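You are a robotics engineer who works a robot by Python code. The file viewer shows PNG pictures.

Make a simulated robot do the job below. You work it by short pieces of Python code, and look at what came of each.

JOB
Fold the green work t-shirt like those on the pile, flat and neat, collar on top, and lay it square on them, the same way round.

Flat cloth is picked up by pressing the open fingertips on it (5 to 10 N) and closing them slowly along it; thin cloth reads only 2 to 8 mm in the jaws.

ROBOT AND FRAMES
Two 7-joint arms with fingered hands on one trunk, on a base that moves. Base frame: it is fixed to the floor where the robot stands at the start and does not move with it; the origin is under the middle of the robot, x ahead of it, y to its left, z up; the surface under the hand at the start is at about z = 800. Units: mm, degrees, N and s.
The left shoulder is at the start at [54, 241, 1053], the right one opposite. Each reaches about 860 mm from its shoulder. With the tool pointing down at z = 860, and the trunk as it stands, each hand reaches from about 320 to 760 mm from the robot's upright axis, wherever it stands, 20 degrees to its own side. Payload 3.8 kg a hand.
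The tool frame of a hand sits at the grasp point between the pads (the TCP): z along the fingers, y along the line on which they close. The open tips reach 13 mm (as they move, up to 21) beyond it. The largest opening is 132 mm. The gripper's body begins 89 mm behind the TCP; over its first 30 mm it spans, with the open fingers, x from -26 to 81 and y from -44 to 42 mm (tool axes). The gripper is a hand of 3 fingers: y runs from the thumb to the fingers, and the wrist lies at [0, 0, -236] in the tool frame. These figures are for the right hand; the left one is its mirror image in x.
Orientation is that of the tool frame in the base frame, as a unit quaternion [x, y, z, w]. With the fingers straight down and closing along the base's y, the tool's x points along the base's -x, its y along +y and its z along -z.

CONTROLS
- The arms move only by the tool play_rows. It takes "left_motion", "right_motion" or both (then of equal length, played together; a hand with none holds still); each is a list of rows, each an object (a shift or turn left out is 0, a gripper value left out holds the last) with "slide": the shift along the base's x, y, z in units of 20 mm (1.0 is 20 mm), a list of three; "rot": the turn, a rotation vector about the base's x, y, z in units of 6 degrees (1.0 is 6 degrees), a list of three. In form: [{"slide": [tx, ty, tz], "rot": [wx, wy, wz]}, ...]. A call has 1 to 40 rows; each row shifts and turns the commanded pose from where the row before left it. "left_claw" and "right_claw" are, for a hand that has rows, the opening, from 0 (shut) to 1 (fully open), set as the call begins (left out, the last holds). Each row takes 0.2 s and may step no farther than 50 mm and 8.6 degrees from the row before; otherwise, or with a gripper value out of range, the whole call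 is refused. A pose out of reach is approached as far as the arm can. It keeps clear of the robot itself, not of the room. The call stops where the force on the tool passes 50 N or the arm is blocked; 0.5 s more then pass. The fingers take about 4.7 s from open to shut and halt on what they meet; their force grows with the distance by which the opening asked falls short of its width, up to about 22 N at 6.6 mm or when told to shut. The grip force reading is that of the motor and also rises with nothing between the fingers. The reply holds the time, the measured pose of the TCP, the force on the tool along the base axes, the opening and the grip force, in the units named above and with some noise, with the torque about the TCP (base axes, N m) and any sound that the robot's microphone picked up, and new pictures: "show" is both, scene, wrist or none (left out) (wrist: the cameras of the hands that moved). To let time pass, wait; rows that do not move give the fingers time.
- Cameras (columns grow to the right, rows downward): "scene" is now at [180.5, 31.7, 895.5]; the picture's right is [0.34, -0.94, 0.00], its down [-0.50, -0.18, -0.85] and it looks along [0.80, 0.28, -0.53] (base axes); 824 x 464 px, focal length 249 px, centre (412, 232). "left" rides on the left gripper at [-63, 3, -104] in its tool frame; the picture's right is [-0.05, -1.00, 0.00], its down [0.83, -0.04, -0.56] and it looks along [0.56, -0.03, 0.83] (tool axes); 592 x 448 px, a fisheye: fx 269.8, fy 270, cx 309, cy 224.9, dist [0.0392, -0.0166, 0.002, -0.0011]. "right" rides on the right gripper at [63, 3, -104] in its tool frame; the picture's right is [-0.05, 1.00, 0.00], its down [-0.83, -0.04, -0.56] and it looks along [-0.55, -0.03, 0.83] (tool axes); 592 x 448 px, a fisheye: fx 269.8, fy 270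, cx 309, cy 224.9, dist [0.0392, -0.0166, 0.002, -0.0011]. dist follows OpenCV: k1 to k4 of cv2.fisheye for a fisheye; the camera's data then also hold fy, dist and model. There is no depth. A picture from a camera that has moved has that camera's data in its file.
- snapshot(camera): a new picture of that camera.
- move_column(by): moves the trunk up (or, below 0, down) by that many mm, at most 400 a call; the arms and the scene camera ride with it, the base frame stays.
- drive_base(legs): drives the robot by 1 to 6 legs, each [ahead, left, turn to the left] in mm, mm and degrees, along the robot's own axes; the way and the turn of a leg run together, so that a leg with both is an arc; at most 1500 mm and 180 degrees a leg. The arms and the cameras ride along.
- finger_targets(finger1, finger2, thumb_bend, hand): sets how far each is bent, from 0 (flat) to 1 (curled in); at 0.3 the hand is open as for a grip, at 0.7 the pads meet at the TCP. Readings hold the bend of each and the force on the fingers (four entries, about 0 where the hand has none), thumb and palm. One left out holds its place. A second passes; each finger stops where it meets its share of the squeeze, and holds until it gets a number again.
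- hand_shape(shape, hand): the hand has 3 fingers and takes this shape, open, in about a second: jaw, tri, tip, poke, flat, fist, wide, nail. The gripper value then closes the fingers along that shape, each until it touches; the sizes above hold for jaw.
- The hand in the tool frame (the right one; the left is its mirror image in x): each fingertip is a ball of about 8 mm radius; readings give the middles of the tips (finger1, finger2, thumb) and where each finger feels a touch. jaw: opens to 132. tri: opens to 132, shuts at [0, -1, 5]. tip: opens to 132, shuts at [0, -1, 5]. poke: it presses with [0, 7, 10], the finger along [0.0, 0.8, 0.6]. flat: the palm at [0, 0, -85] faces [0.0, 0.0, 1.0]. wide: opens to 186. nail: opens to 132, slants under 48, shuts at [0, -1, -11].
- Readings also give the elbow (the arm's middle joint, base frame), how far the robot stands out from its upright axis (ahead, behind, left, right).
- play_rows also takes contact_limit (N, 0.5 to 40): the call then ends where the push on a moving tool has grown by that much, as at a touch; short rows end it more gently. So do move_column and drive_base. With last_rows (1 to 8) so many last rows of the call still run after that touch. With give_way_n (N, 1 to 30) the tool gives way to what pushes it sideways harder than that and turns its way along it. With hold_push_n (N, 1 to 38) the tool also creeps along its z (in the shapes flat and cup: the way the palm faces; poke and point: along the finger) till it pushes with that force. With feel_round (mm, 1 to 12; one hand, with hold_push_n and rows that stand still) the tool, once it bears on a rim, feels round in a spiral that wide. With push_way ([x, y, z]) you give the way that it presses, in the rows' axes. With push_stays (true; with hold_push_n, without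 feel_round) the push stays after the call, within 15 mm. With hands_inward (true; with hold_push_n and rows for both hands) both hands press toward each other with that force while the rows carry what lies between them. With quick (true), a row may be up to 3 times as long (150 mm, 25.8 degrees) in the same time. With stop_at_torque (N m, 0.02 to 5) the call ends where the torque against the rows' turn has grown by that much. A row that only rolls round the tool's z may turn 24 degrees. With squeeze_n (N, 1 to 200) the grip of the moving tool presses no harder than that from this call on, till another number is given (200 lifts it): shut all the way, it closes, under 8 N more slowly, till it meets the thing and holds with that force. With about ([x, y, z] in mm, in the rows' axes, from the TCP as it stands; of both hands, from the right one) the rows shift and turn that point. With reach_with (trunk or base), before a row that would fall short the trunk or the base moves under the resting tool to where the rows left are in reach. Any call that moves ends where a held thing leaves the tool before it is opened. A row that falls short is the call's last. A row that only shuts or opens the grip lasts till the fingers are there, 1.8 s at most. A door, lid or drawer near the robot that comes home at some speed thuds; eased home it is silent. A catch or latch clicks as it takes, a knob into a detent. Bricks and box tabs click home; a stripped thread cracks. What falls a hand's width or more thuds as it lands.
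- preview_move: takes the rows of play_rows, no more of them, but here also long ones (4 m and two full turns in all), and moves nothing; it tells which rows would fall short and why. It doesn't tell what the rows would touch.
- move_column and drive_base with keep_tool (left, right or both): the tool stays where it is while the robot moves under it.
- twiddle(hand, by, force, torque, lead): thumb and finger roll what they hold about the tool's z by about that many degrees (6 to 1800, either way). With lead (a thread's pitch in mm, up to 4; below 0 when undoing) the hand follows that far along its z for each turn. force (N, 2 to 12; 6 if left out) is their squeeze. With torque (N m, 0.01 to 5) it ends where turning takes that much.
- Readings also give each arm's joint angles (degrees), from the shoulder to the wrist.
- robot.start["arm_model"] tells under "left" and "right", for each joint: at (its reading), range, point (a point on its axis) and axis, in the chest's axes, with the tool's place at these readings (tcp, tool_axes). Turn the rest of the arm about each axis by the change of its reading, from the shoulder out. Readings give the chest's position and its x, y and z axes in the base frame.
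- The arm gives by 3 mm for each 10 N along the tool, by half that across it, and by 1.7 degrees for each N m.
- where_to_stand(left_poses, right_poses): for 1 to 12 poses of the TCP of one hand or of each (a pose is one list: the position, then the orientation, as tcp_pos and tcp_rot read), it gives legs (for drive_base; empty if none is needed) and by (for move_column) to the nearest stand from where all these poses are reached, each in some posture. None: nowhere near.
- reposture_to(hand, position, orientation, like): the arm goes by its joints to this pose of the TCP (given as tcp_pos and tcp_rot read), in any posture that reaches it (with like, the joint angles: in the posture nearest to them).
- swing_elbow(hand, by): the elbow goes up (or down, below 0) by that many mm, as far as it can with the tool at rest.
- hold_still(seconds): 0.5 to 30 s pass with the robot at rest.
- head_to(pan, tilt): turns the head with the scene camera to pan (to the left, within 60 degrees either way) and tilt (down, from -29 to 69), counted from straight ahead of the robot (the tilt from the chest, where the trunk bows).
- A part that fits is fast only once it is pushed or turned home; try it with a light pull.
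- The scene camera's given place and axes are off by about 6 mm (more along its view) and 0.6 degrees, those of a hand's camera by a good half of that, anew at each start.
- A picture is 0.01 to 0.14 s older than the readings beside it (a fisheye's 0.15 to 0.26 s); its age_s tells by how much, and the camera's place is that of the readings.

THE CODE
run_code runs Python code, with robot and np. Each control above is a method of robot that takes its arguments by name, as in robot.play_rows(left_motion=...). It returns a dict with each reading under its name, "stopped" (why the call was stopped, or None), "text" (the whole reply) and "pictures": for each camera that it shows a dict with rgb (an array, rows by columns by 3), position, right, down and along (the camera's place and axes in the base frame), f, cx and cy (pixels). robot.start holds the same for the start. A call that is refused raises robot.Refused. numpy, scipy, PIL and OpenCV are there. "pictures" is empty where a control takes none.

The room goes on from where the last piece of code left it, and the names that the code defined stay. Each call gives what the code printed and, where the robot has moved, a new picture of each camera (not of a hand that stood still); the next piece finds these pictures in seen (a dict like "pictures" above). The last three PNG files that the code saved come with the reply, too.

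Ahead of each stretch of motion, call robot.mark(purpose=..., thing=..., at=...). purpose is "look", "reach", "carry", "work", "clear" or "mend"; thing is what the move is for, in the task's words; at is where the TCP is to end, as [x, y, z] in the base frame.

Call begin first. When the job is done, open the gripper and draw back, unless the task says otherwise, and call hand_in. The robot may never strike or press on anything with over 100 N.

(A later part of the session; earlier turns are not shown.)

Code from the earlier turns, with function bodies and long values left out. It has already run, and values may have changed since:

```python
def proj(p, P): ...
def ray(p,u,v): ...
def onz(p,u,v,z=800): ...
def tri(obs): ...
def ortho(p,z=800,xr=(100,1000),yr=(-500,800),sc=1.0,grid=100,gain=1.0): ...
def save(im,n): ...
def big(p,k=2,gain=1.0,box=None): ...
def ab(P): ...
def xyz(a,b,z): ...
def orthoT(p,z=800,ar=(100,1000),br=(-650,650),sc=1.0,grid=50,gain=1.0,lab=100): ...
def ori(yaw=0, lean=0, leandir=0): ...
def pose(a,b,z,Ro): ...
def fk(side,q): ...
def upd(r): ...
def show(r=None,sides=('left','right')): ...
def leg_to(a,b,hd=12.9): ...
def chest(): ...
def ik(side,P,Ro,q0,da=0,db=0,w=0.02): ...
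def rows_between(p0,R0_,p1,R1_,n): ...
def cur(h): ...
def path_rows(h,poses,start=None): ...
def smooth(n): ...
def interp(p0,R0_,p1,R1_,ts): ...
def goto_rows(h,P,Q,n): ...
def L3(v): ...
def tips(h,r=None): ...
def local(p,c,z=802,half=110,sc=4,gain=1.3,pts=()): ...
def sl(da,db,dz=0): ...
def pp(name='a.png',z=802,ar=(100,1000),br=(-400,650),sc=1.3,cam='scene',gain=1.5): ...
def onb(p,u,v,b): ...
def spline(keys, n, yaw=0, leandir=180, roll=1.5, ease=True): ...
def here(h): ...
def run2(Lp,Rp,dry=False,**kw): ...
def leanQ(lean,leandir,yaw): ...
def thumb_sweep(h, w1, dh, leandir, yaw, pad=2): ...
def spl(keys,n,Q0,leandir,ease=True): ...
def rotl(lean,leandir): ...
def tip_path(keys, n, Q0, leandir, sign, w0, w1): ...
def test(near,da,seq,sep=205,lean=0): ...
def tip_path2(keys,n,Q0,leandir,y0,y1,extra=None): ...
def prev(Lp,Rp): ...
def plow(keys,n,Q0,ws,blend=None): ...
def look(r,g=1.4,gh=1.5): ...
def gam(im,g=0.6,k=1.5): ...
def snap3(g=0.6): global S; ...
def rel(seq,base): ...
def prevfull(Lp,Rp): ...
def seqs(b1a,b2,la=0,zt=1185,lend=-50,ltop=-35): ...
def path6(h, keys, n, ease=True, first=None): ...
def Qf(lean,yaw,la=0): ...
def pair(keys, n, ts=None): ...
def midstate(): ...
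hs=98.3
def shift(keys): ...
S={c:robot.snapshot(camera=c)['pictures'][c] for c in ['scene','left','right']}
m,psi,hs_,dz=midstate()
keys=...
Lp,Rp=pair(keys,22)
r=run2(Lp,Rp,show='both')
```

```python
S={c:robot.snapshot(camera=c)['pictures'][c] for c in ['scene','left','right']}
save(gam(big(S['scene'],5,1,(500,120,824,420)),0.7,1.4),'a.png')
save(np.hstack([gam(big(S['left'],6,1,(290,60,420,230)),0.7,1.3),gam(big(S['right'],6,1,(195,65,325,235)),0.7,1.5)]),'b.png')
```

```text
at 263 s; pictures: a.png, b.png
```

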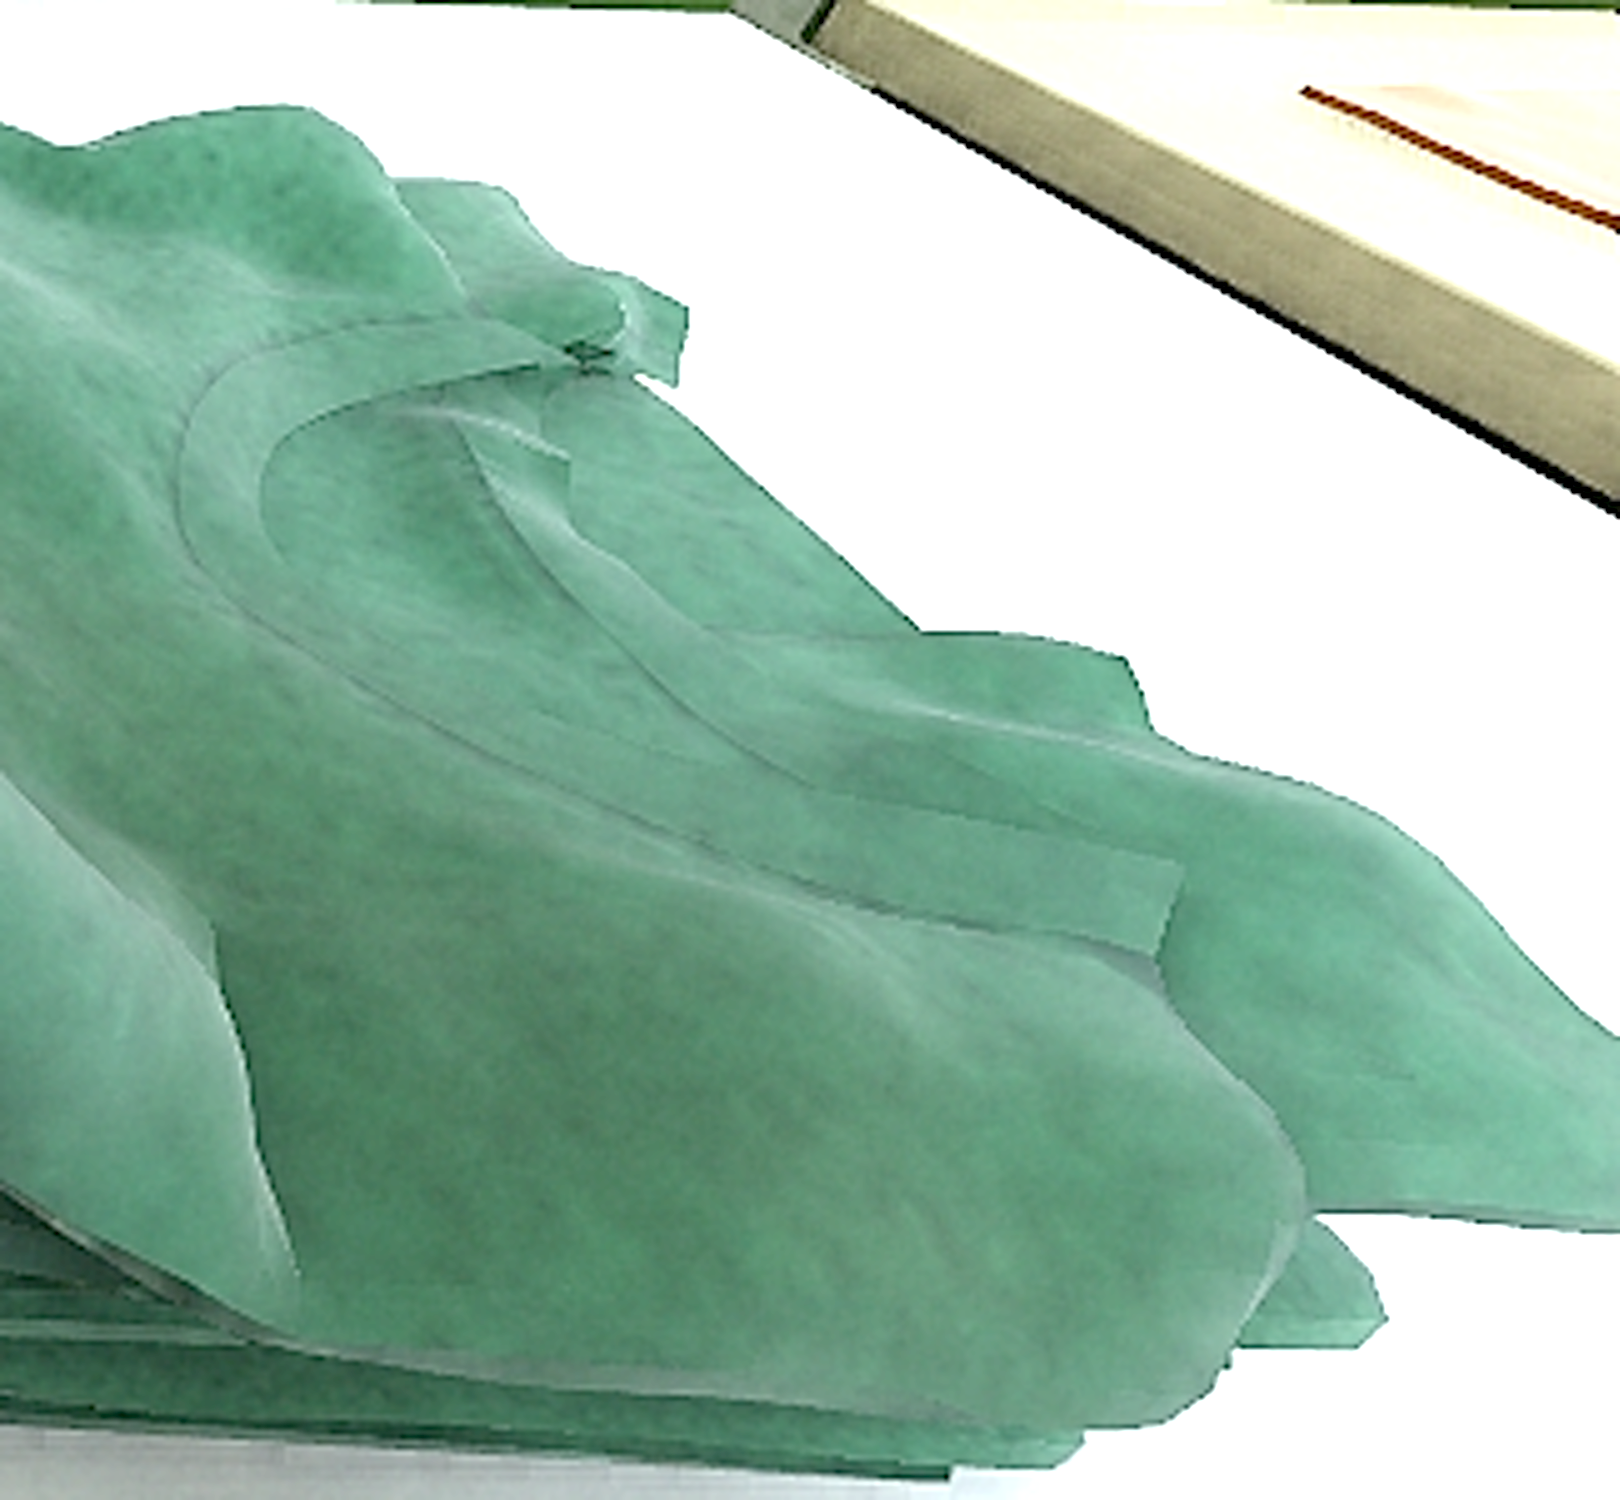

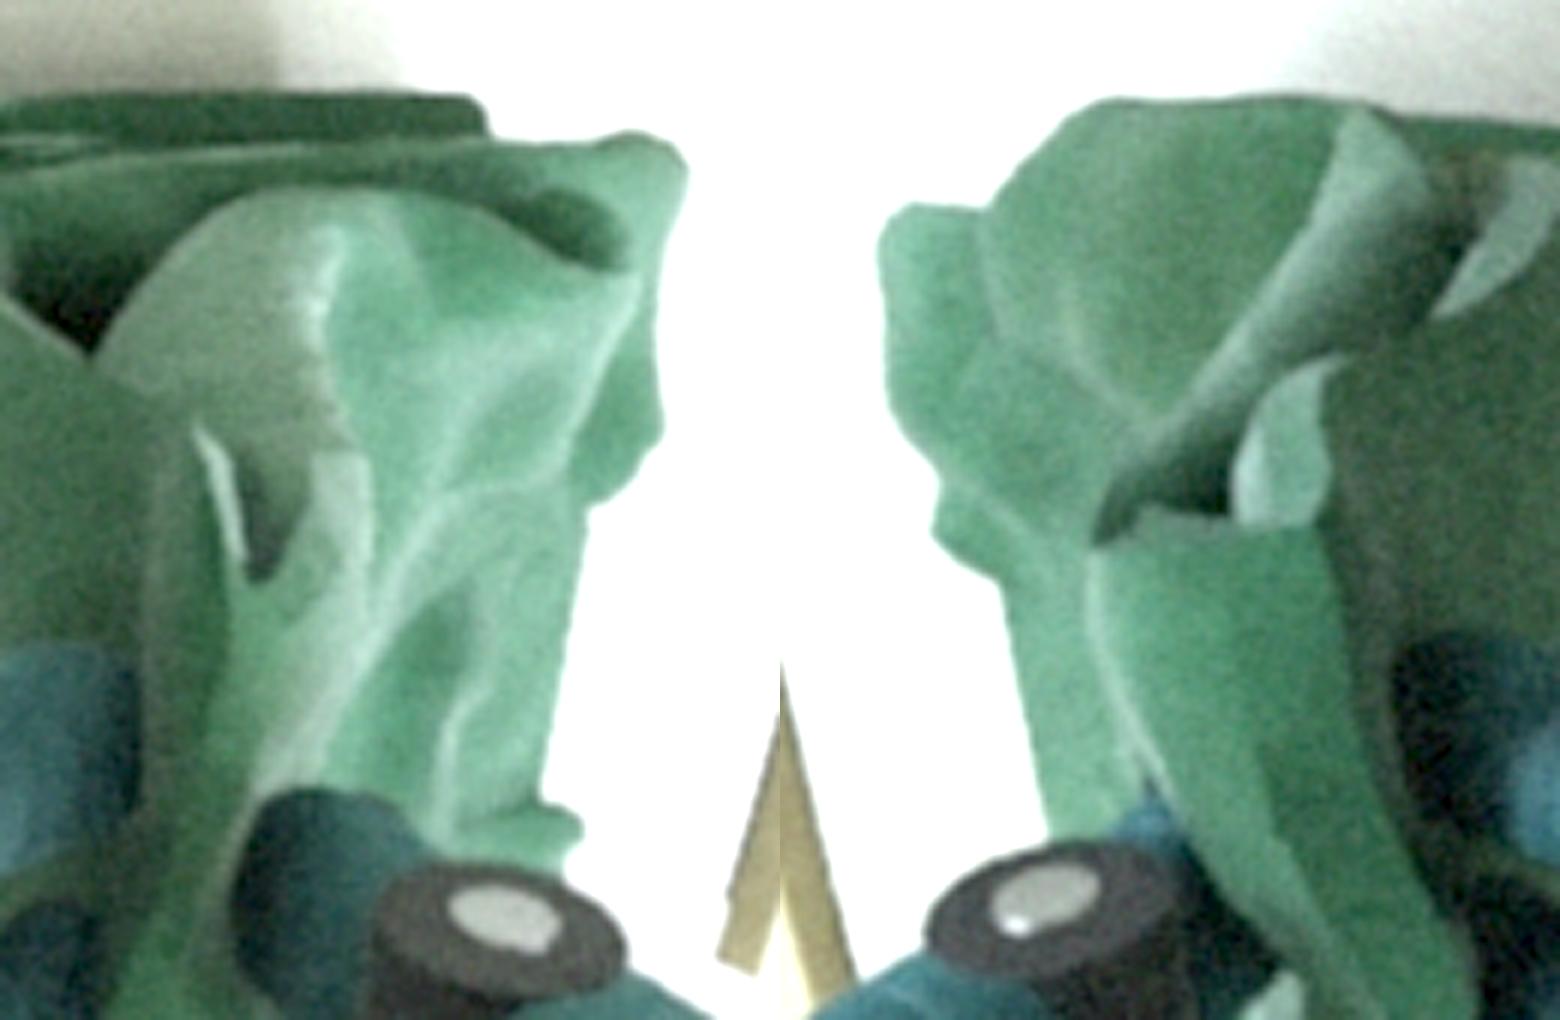

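```python
for nm,obs in [('near flap corner',[('scene',725,251.4),('left',386.7,197.5),('right',220.8,154.2)]),('far hem corner',[('scene',602,157.5),('left',403.3,85)]),('far flap',[('scene',637.5,182),('left',400.3,130.8)]),('far shoulder',[('scene',562,141),('left',396.3,106.7)]),('mid edge',[('scene',684,246),('left',380,193),('right',231.7,162)]),('near shoulder',[('scene',761,357),('right',229,103)])]:
    X,res=tri([(S[c],u,v) for c,u,v in obs]); print(nm,ab(X).round(1),np.round(res,1))
print(ab(onz(S['right'],213,102,858)).round(),ab(onz(S['scene'],735,292,872)).round())
save(np.hstack([gam(orthoT(S[c],z,(220,600),(-660,-200),1.7,grid=20,gain=1,lab=40),0.8,1.2) for c,z in [('left',862),('right',858)]]),'b.png')
```

```text
near flap corner [ 364.3 -620.9  867.3] [1.6 0.7 1.4]
far hem corner [ 550.4 -624.9  862. ] [2.4 2.4]
far flap [ 479.5 -626.7  865.9] [0.7 0.7]
far shoulder [ 526.6 -545.1  897.4] [0.1 0.1]
mid edge [ 376.6 -601.7  861.9] [0.7 0.8 1.2]
near shoulder [ 284.3 -581.   857.7] [3.1 3.1]
[ 284. -632.  858.] [ 320. -585.  872.]
at 263 s; pictures: b.png
```

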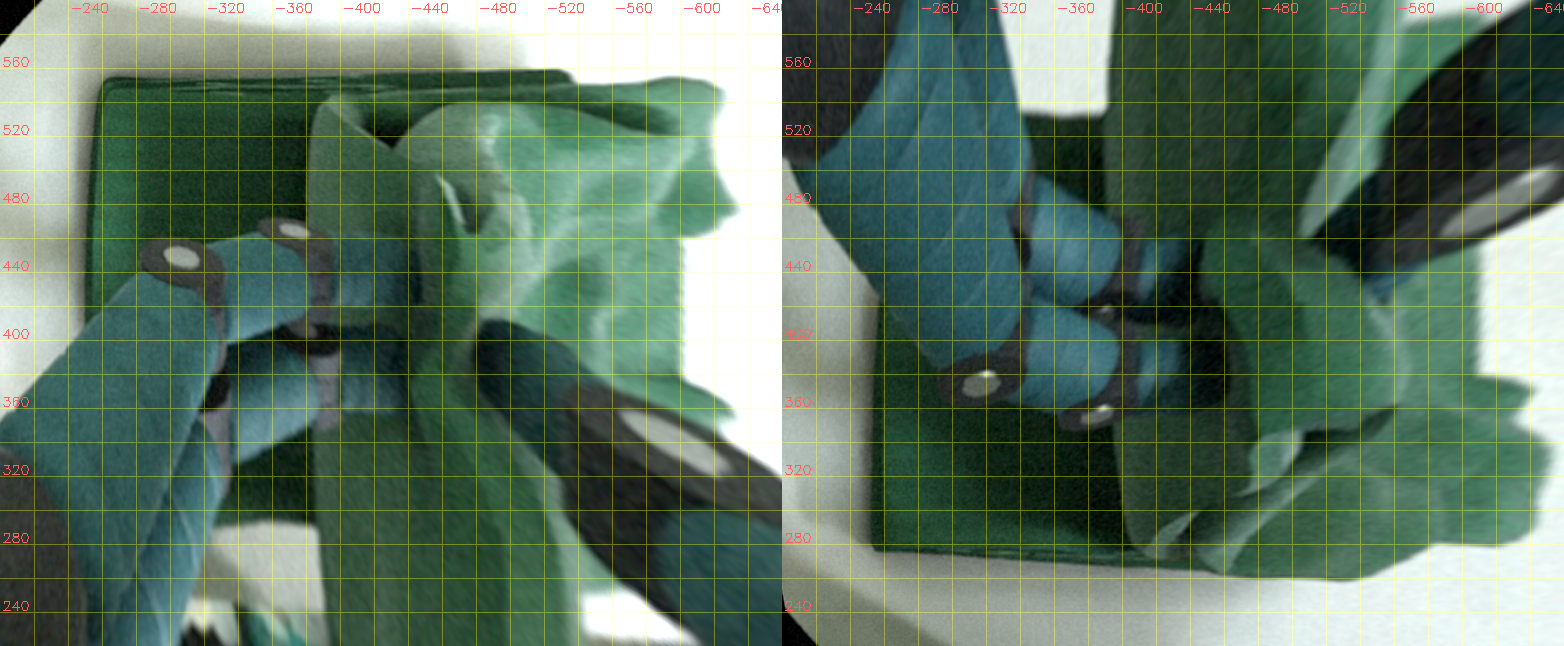

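```python
robot.mark(purpose="mend",thing="green t-shirt: even up the shoulders with the hem",at=L3(xyz(310,-505,1180)))
m,psi,hs_,dz=midstate()
keys=[(*m,-41,-0.7,psi,hs,dz),(408,-335,1045,-39,-0.6,0.2,hs,5),(408,-393,1105,-36,-0.5,0.3,hs,6),(408,-457,1152,-34,-0.5,0.3,hs,6),(408,-505,1182,-33,-0.5,0.3,hs,6)]
Lp,Rp=pair(keys,16)
r=run2(Lp,Rp,show='both')
if r:
    snap3()
    save(gam(orthoT(S['scene'],862,(220,600),(-660,-200),2.5,grid=20,gain=1,lab=40),0.8,1.2),'c.png')
```

```text
t 267.0 stopped None
left ab [ 505.8 -505.  1185.4] z [-0.01 -0.57 -0.82] y [ 0.    0.82 -0.57] F [ 0.1  0.1 -0.6] w 4.9 g 22.3 
   tips [[-12.0, 3.0, 5.6], [11.9, 2.1, 4.6], [-0.6, -17.5, 3.1]] ff [0.1, 0.0, 0.1, 0.1, 0.0, 0.1] 
   q [121.1, 32.7, -72.4, 69.6, -56.4, 70.5, -25.5] elb [ 366. -118. 1309.]
right ab [ 309.9 -505.6 1179.4] z [-0.01 -0.57 -0.82] y [ 0.    0.82 -0.57] F [ 0.6 -0.3  0.3] w 3.4 g 22.1 
   tips [[11.9, 2.9, 4.7], [-11.6, 2.5, 5.4], [0.0, -16.8, 4.3]] ff [0.1, 0.1, 0.0, 0.0, 0.0, 0.0] 
   q [153.6, 49.4, -101.9, 116.3, 134.2, -105.4, -8.0] elb [ 249. -653. 1450.]
base ab [  21. -354.] 18.5 chest [  22. -356. 1167.] [0.9275, 0.3072, -0.2129] [-463.0, 18.0]
at 267 s; pictures: scene, right, left, a.png, b.png, c.png
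```

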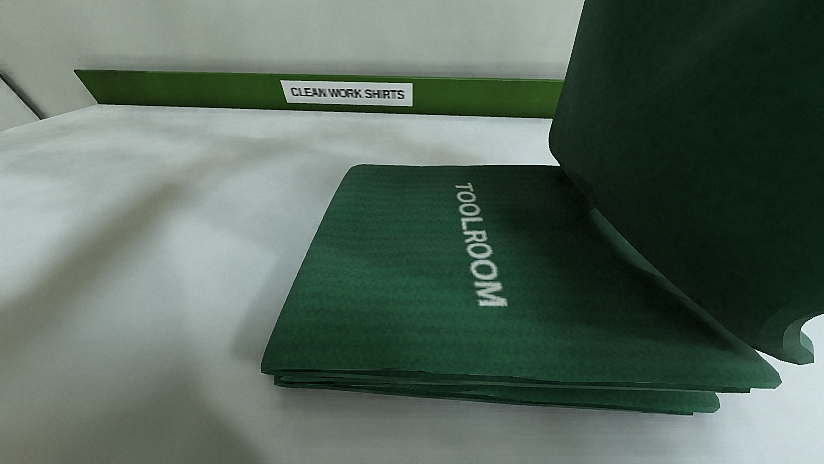

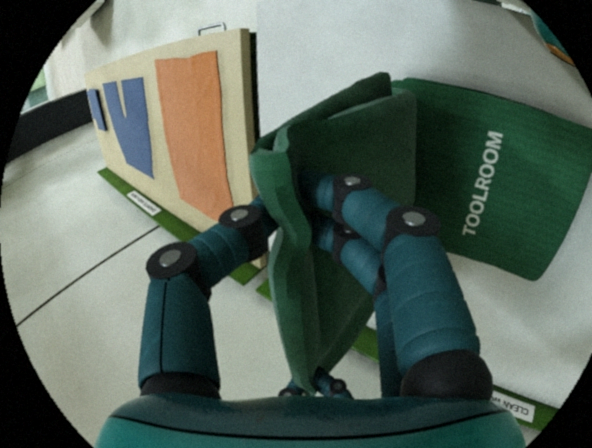

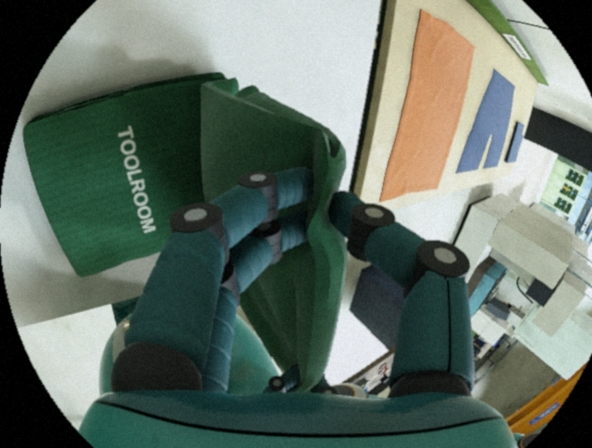

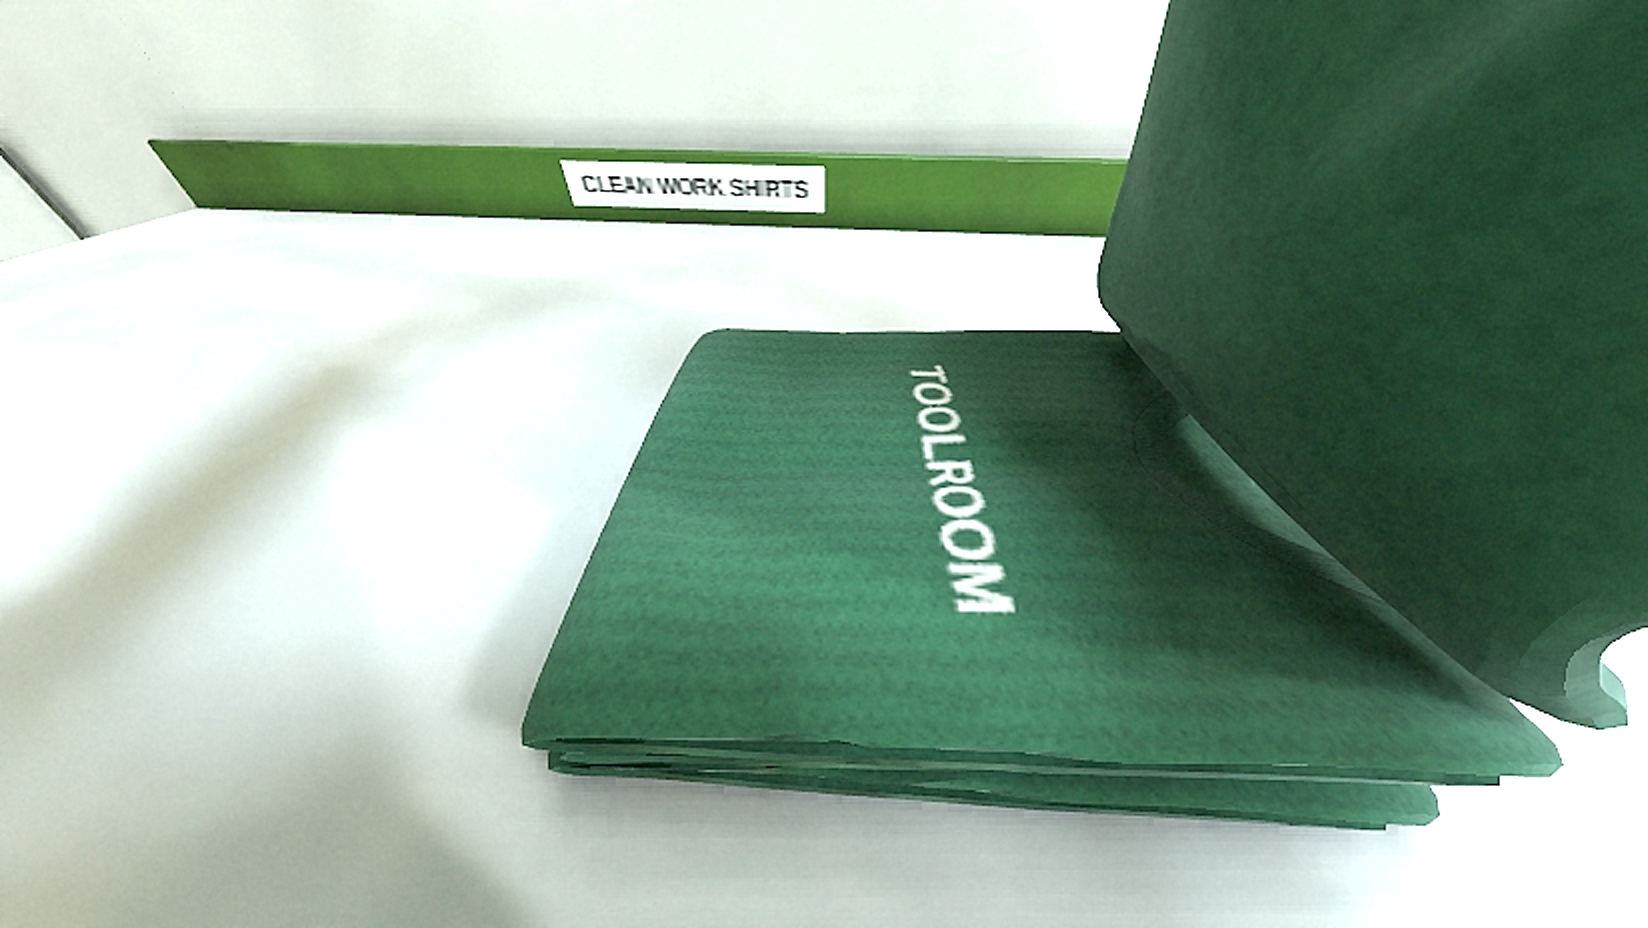

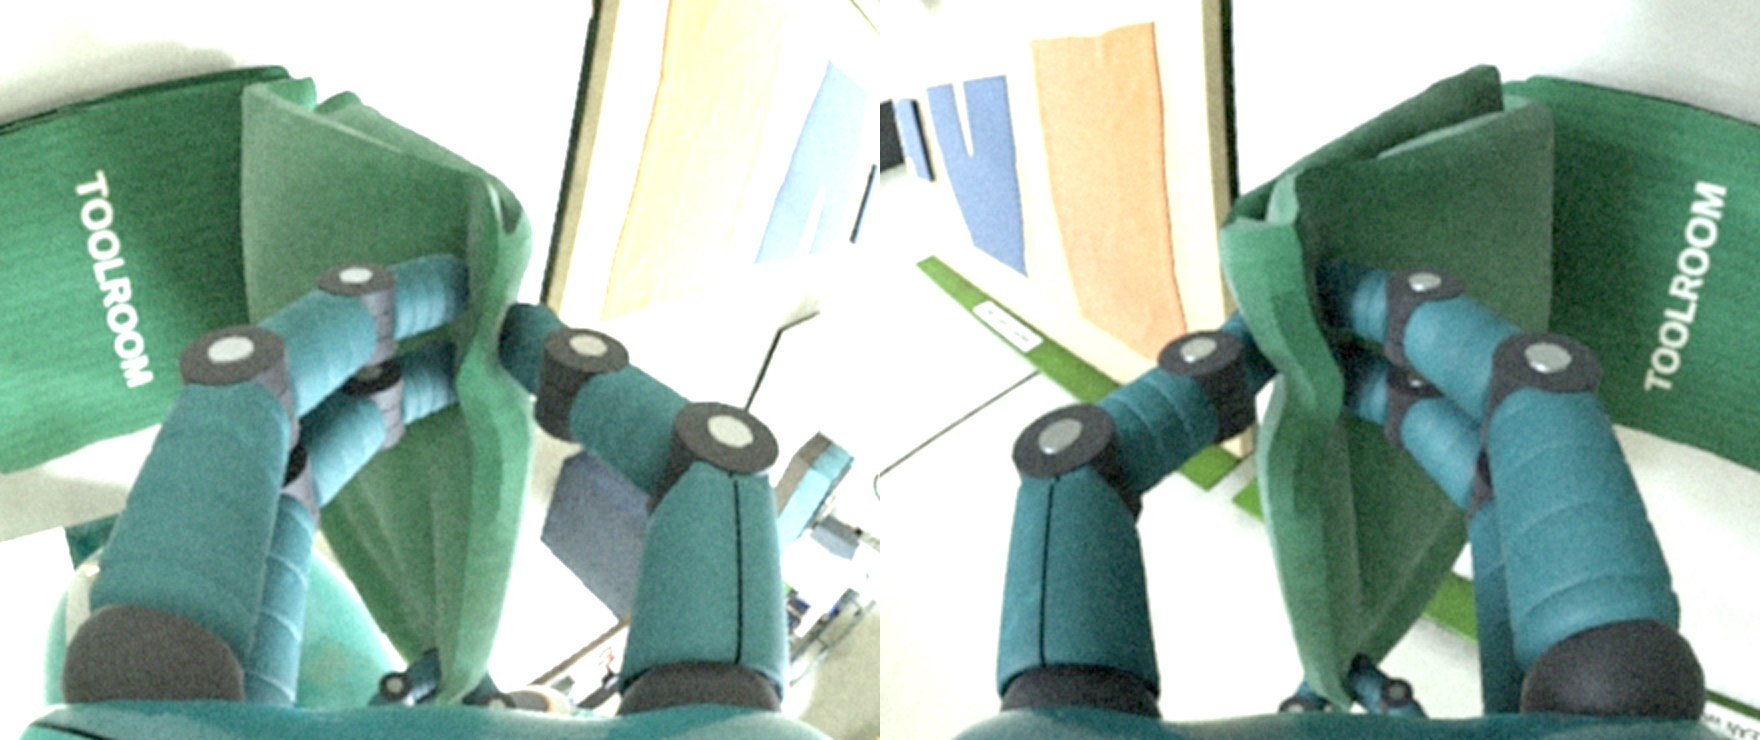

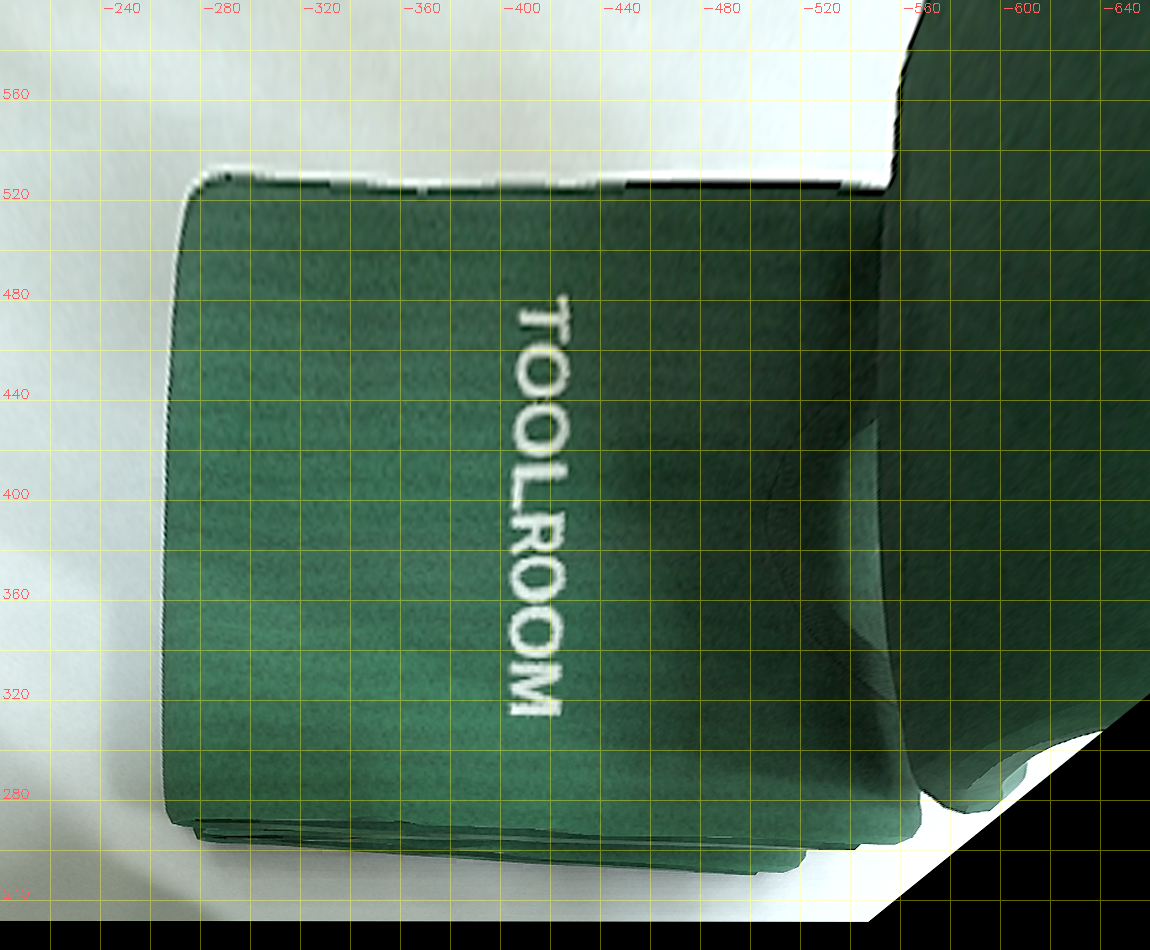

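```python
S={c:robot.snapshot(camera=c)['pictures'][c] for c in ['scene','left','right']}
save(np.hstack([gam(big(S['left'],7,1,(185,55,295,165)),0.7,1.3),gam(big(S['right'],7,1,(320,50,430,160)),0.7,1.5)]),'b.png')
save(gam(big(S['scene'],8,1,(700,270,824,400)),0.6,1.5),'a.png')
print('near hem',ab(onz(S['scene'],813,358,858)).round(),'far hem',ab(onz(S['left'],236,80,862)).round())
for z in (885,900,915,930): print(z,'near sh',ab(onz(S['right'],388,73,z)).round(),'far sh',ab(onz(S['left'],255,87,z)).round())
```

```text
near hem [ 280. -605.  858.] far hem [ 540. -593.  862.]
885 near sh [ 256. -574.  885.] far sh [ 529. -614.  885.]
900 near sh [ 256. -569.  900.] far sh [ 531. -607.  900.]
915 near sh [ 255. -564.  915.] far sh [ 533. -601.  915.]
930 near sh [ 255. -558.  930.] far sh [ 534. -594.  930.]
at 268 s; pictures: b.png, a.png
```

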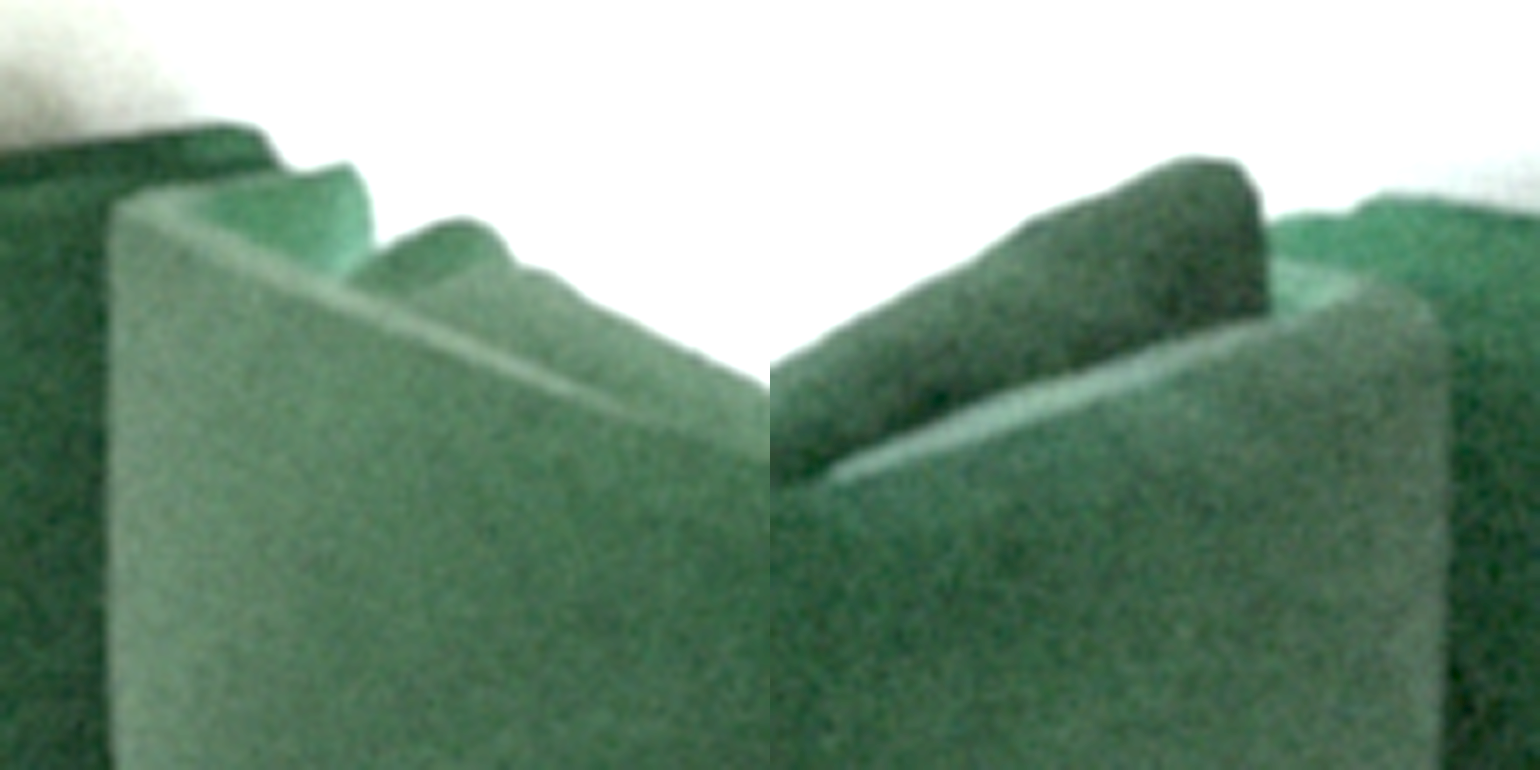

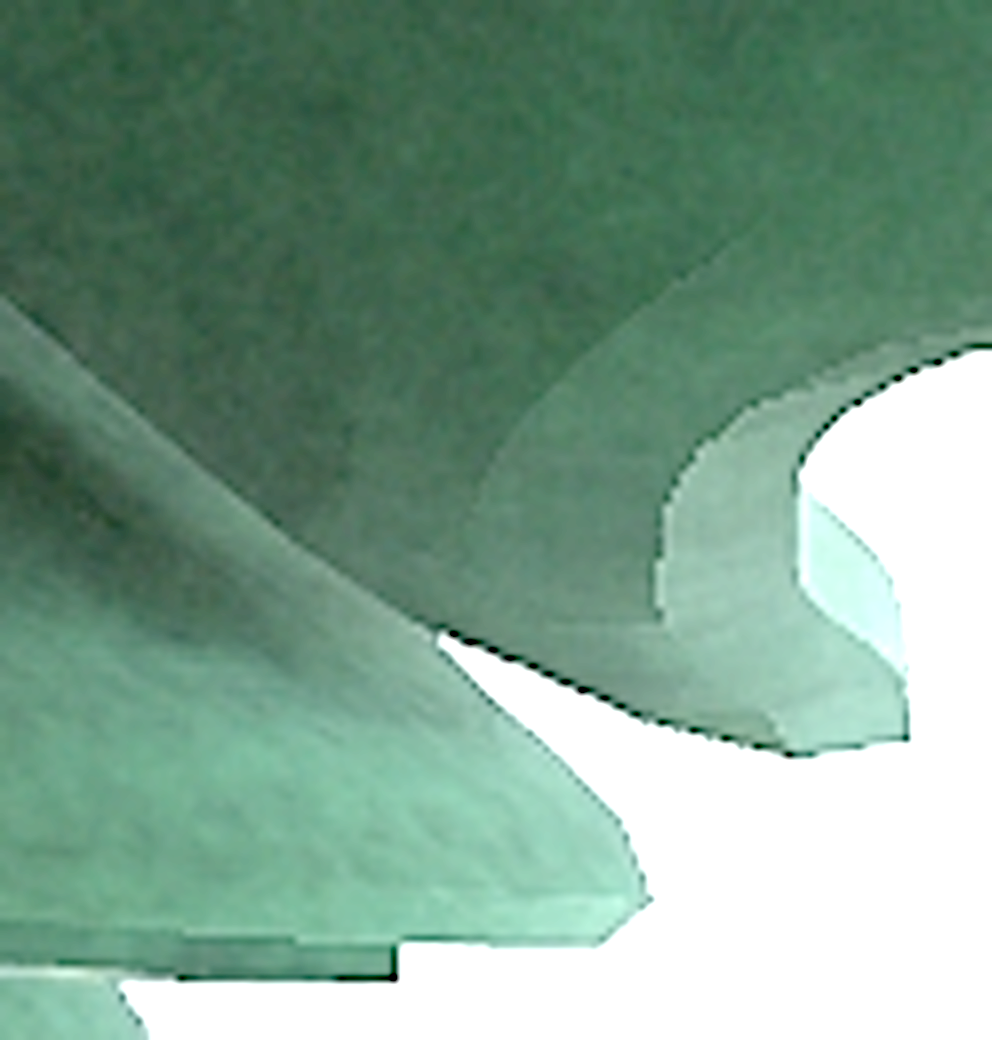

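```python
robot.mark(purpose="carry",thing="green t-shirt, folded: lay it on the pile, shoulders on the hem",at=L3(xyz(311,-298,885)))
m,psi,hs_,dz=midstate()
keys=[(*m,-33,-0.5,psi,hs,dz),(408.5,-500,1128,-33,-0.5,0.3,hs,6),(409,-458,1074,-32,-0.5,0.3,hs,6),(409,-406,1023,-29,-0.5,0.2,hs,5),(409,-359,973,-24,-0.5,0.2,hs,5)]
Lp,Rp=pair(keys,18)
r=run2(Lp,Rp,show='both')
if r:
    snap3()
    save(gam(orthoT(S['scene'],866,(220,600),(-660,-200),2.5,grid=20,gain=1,lab=40),0.8,1.2),'c.png')
```

```text
t 272.0 stopped None
left ab [ 507.5 -357.5  975.7] z [ 0.   -0.43 -0.9 ] y [ 0.01  0.9  -0.43] F [0.1 0.2 0. ] w 4.6 g 21.9 
   tips [[-12.0, 3.0, 5.6], [11.9, 2.1, 4.6], [-0.1, -17.2, 3.0]] ff [0.0, 0.0, 0.0, 0.0, 0.1, 0.0] 
   q [102.7, 49.8, -84.1, 95.1, -69.7, 58.1, -28.5] elb [3.610e+02 1.000e+00 1.231e+03]
right ab [ 310.9 -358.5  970.5] z [-0.   -0.43 -0.9 ] y [ 0.01  0.9  -0.43] F [ 0.5 -0.6  0.9] w 3.4 g 22.0 
   tips [[11.9, 2.9, 4.7], [-11.6, 2.5, 5.4], [0.0, -16.8, 4.3]] ff [0.0, 0.0, 0.1, 0.0, 0.1, 0.0] 
   q [135.3, 18.9, -104.1, 107.2, 122.1, -78.5, 9.0] elb [ 332. -505. 1351.]
base ab [  21. -354.] 18.5 chest [  21. -356. 1168.] [0.9289, 0.3075, -0.2064] [-463.0, 18.0]
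at 272 s; pictures: scene, right, left, a.png, b.png, c.png
```

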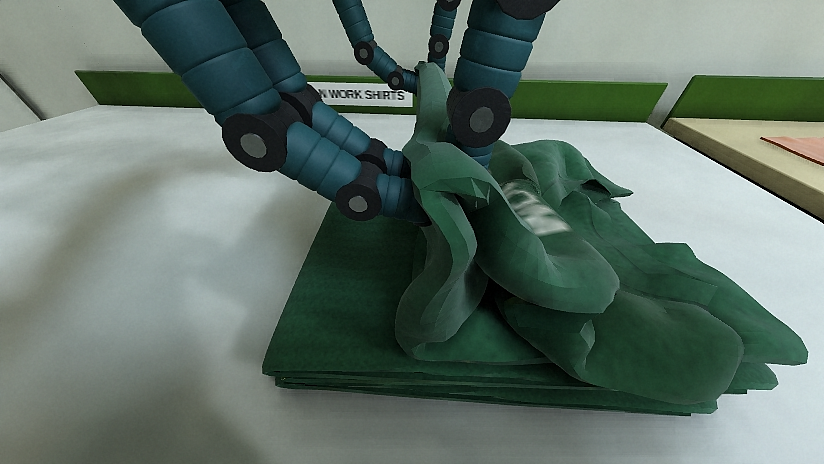

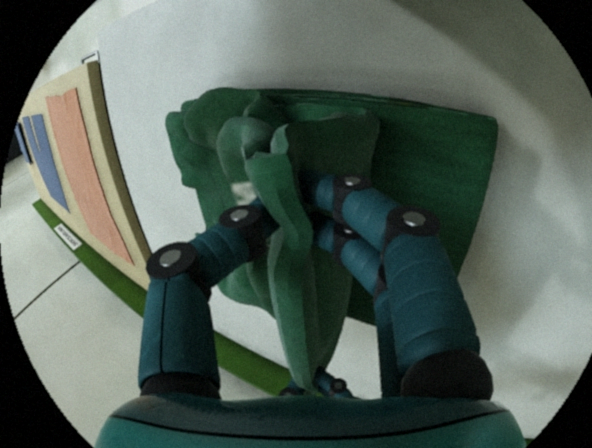

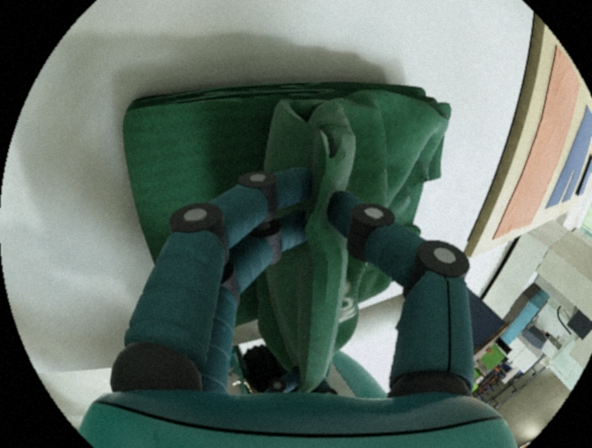

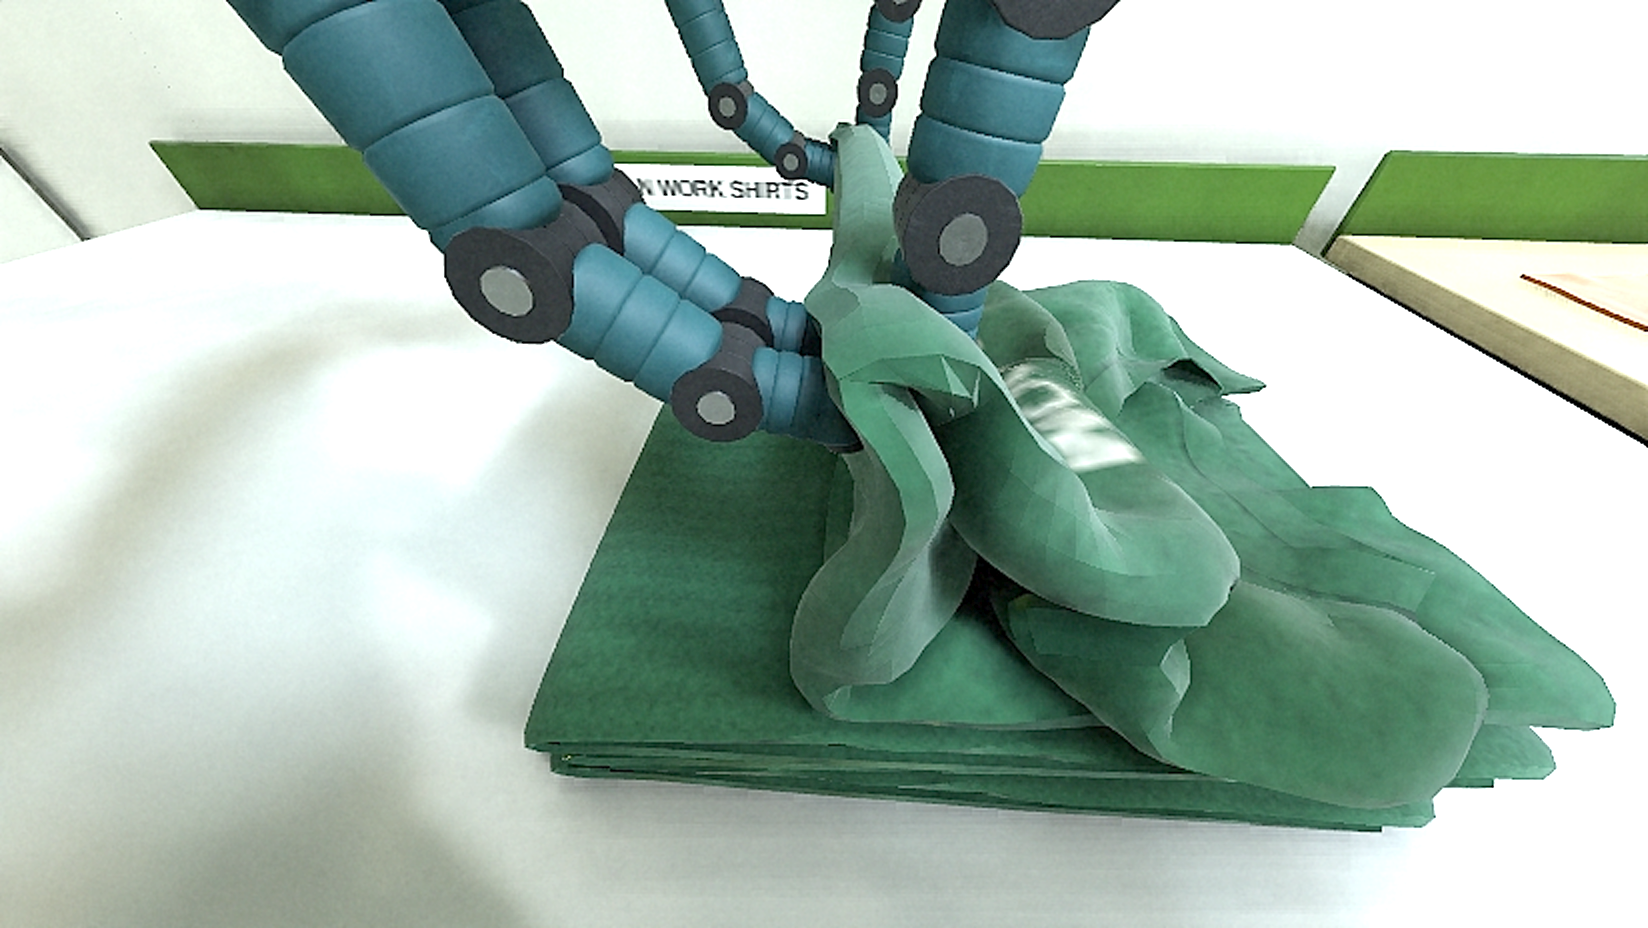

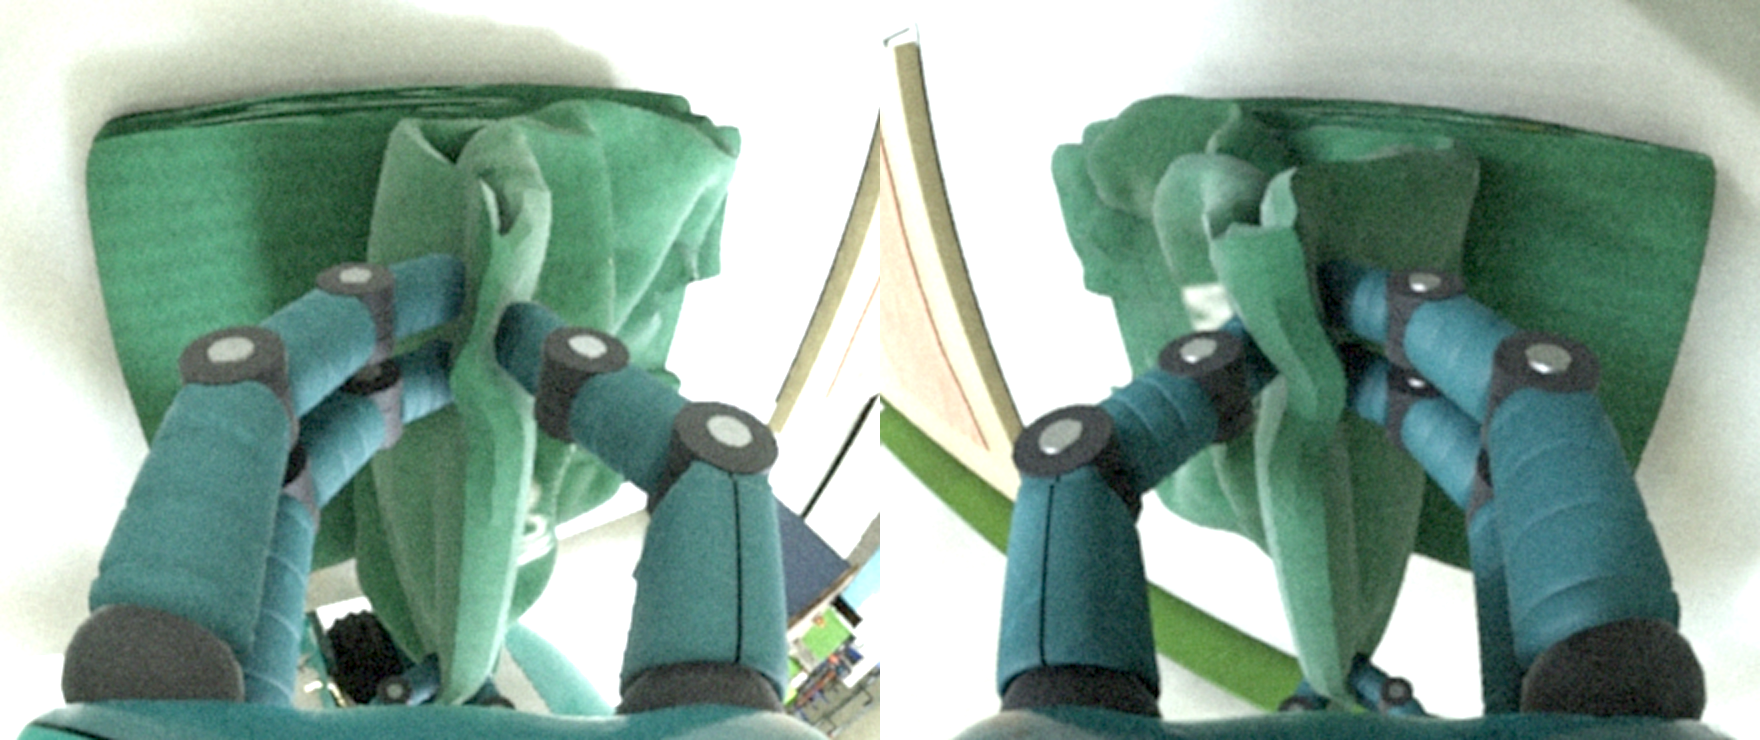

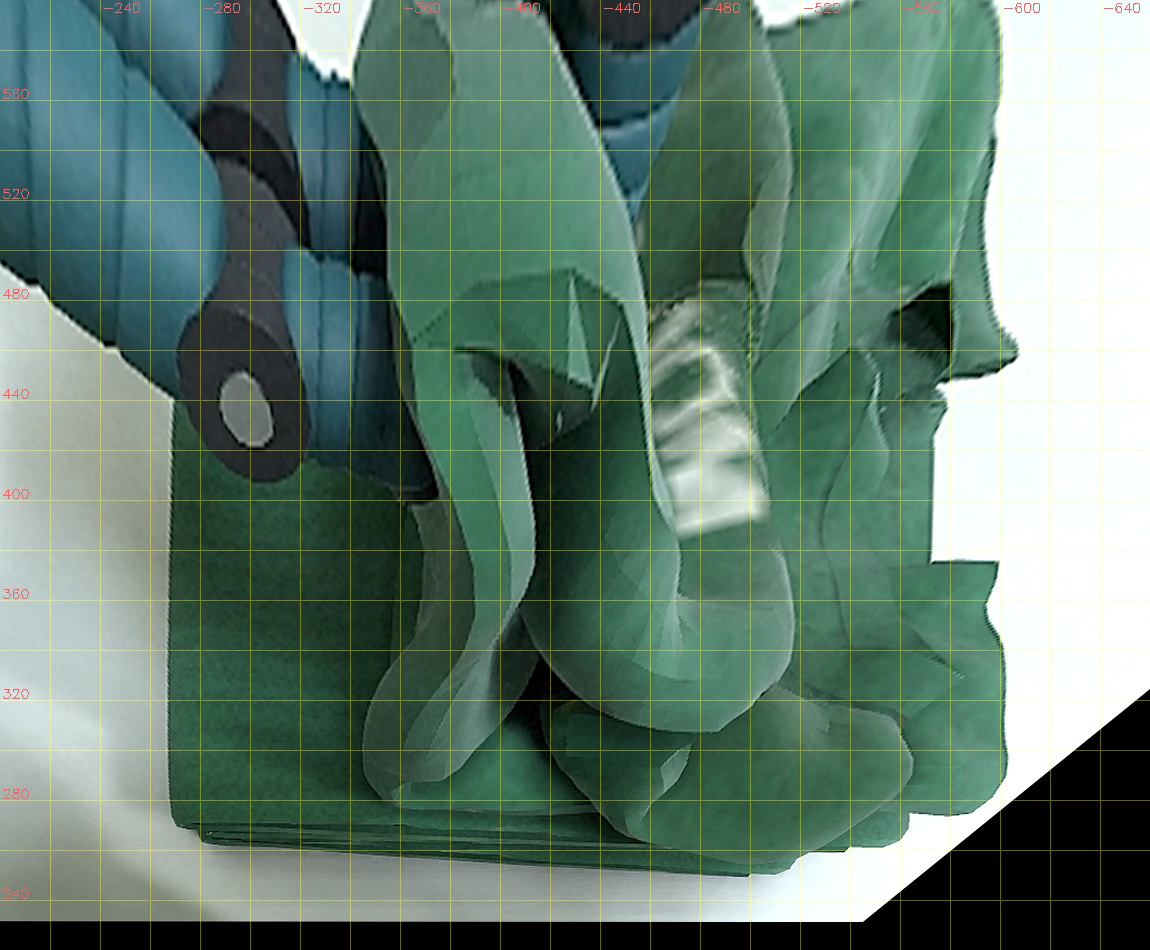

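```python
S={c:robot.snapshot(camera=c)['pictures'][c] for c in ['scene','left','right']}
save(gam(big(S['scene'],4,1,(380,110,824,420)),0.7,1.4),'a.png')
save(gam(big(S['right'],7,1,(155,75,395,215)),0.7,1.6),'b.png')
save(gam(big(S['left'],7,1,(245,70,465,210)),0.7,1.3),'c.png')
```

```text
at 272 s; pictures: a.png, b.png, c.png
```

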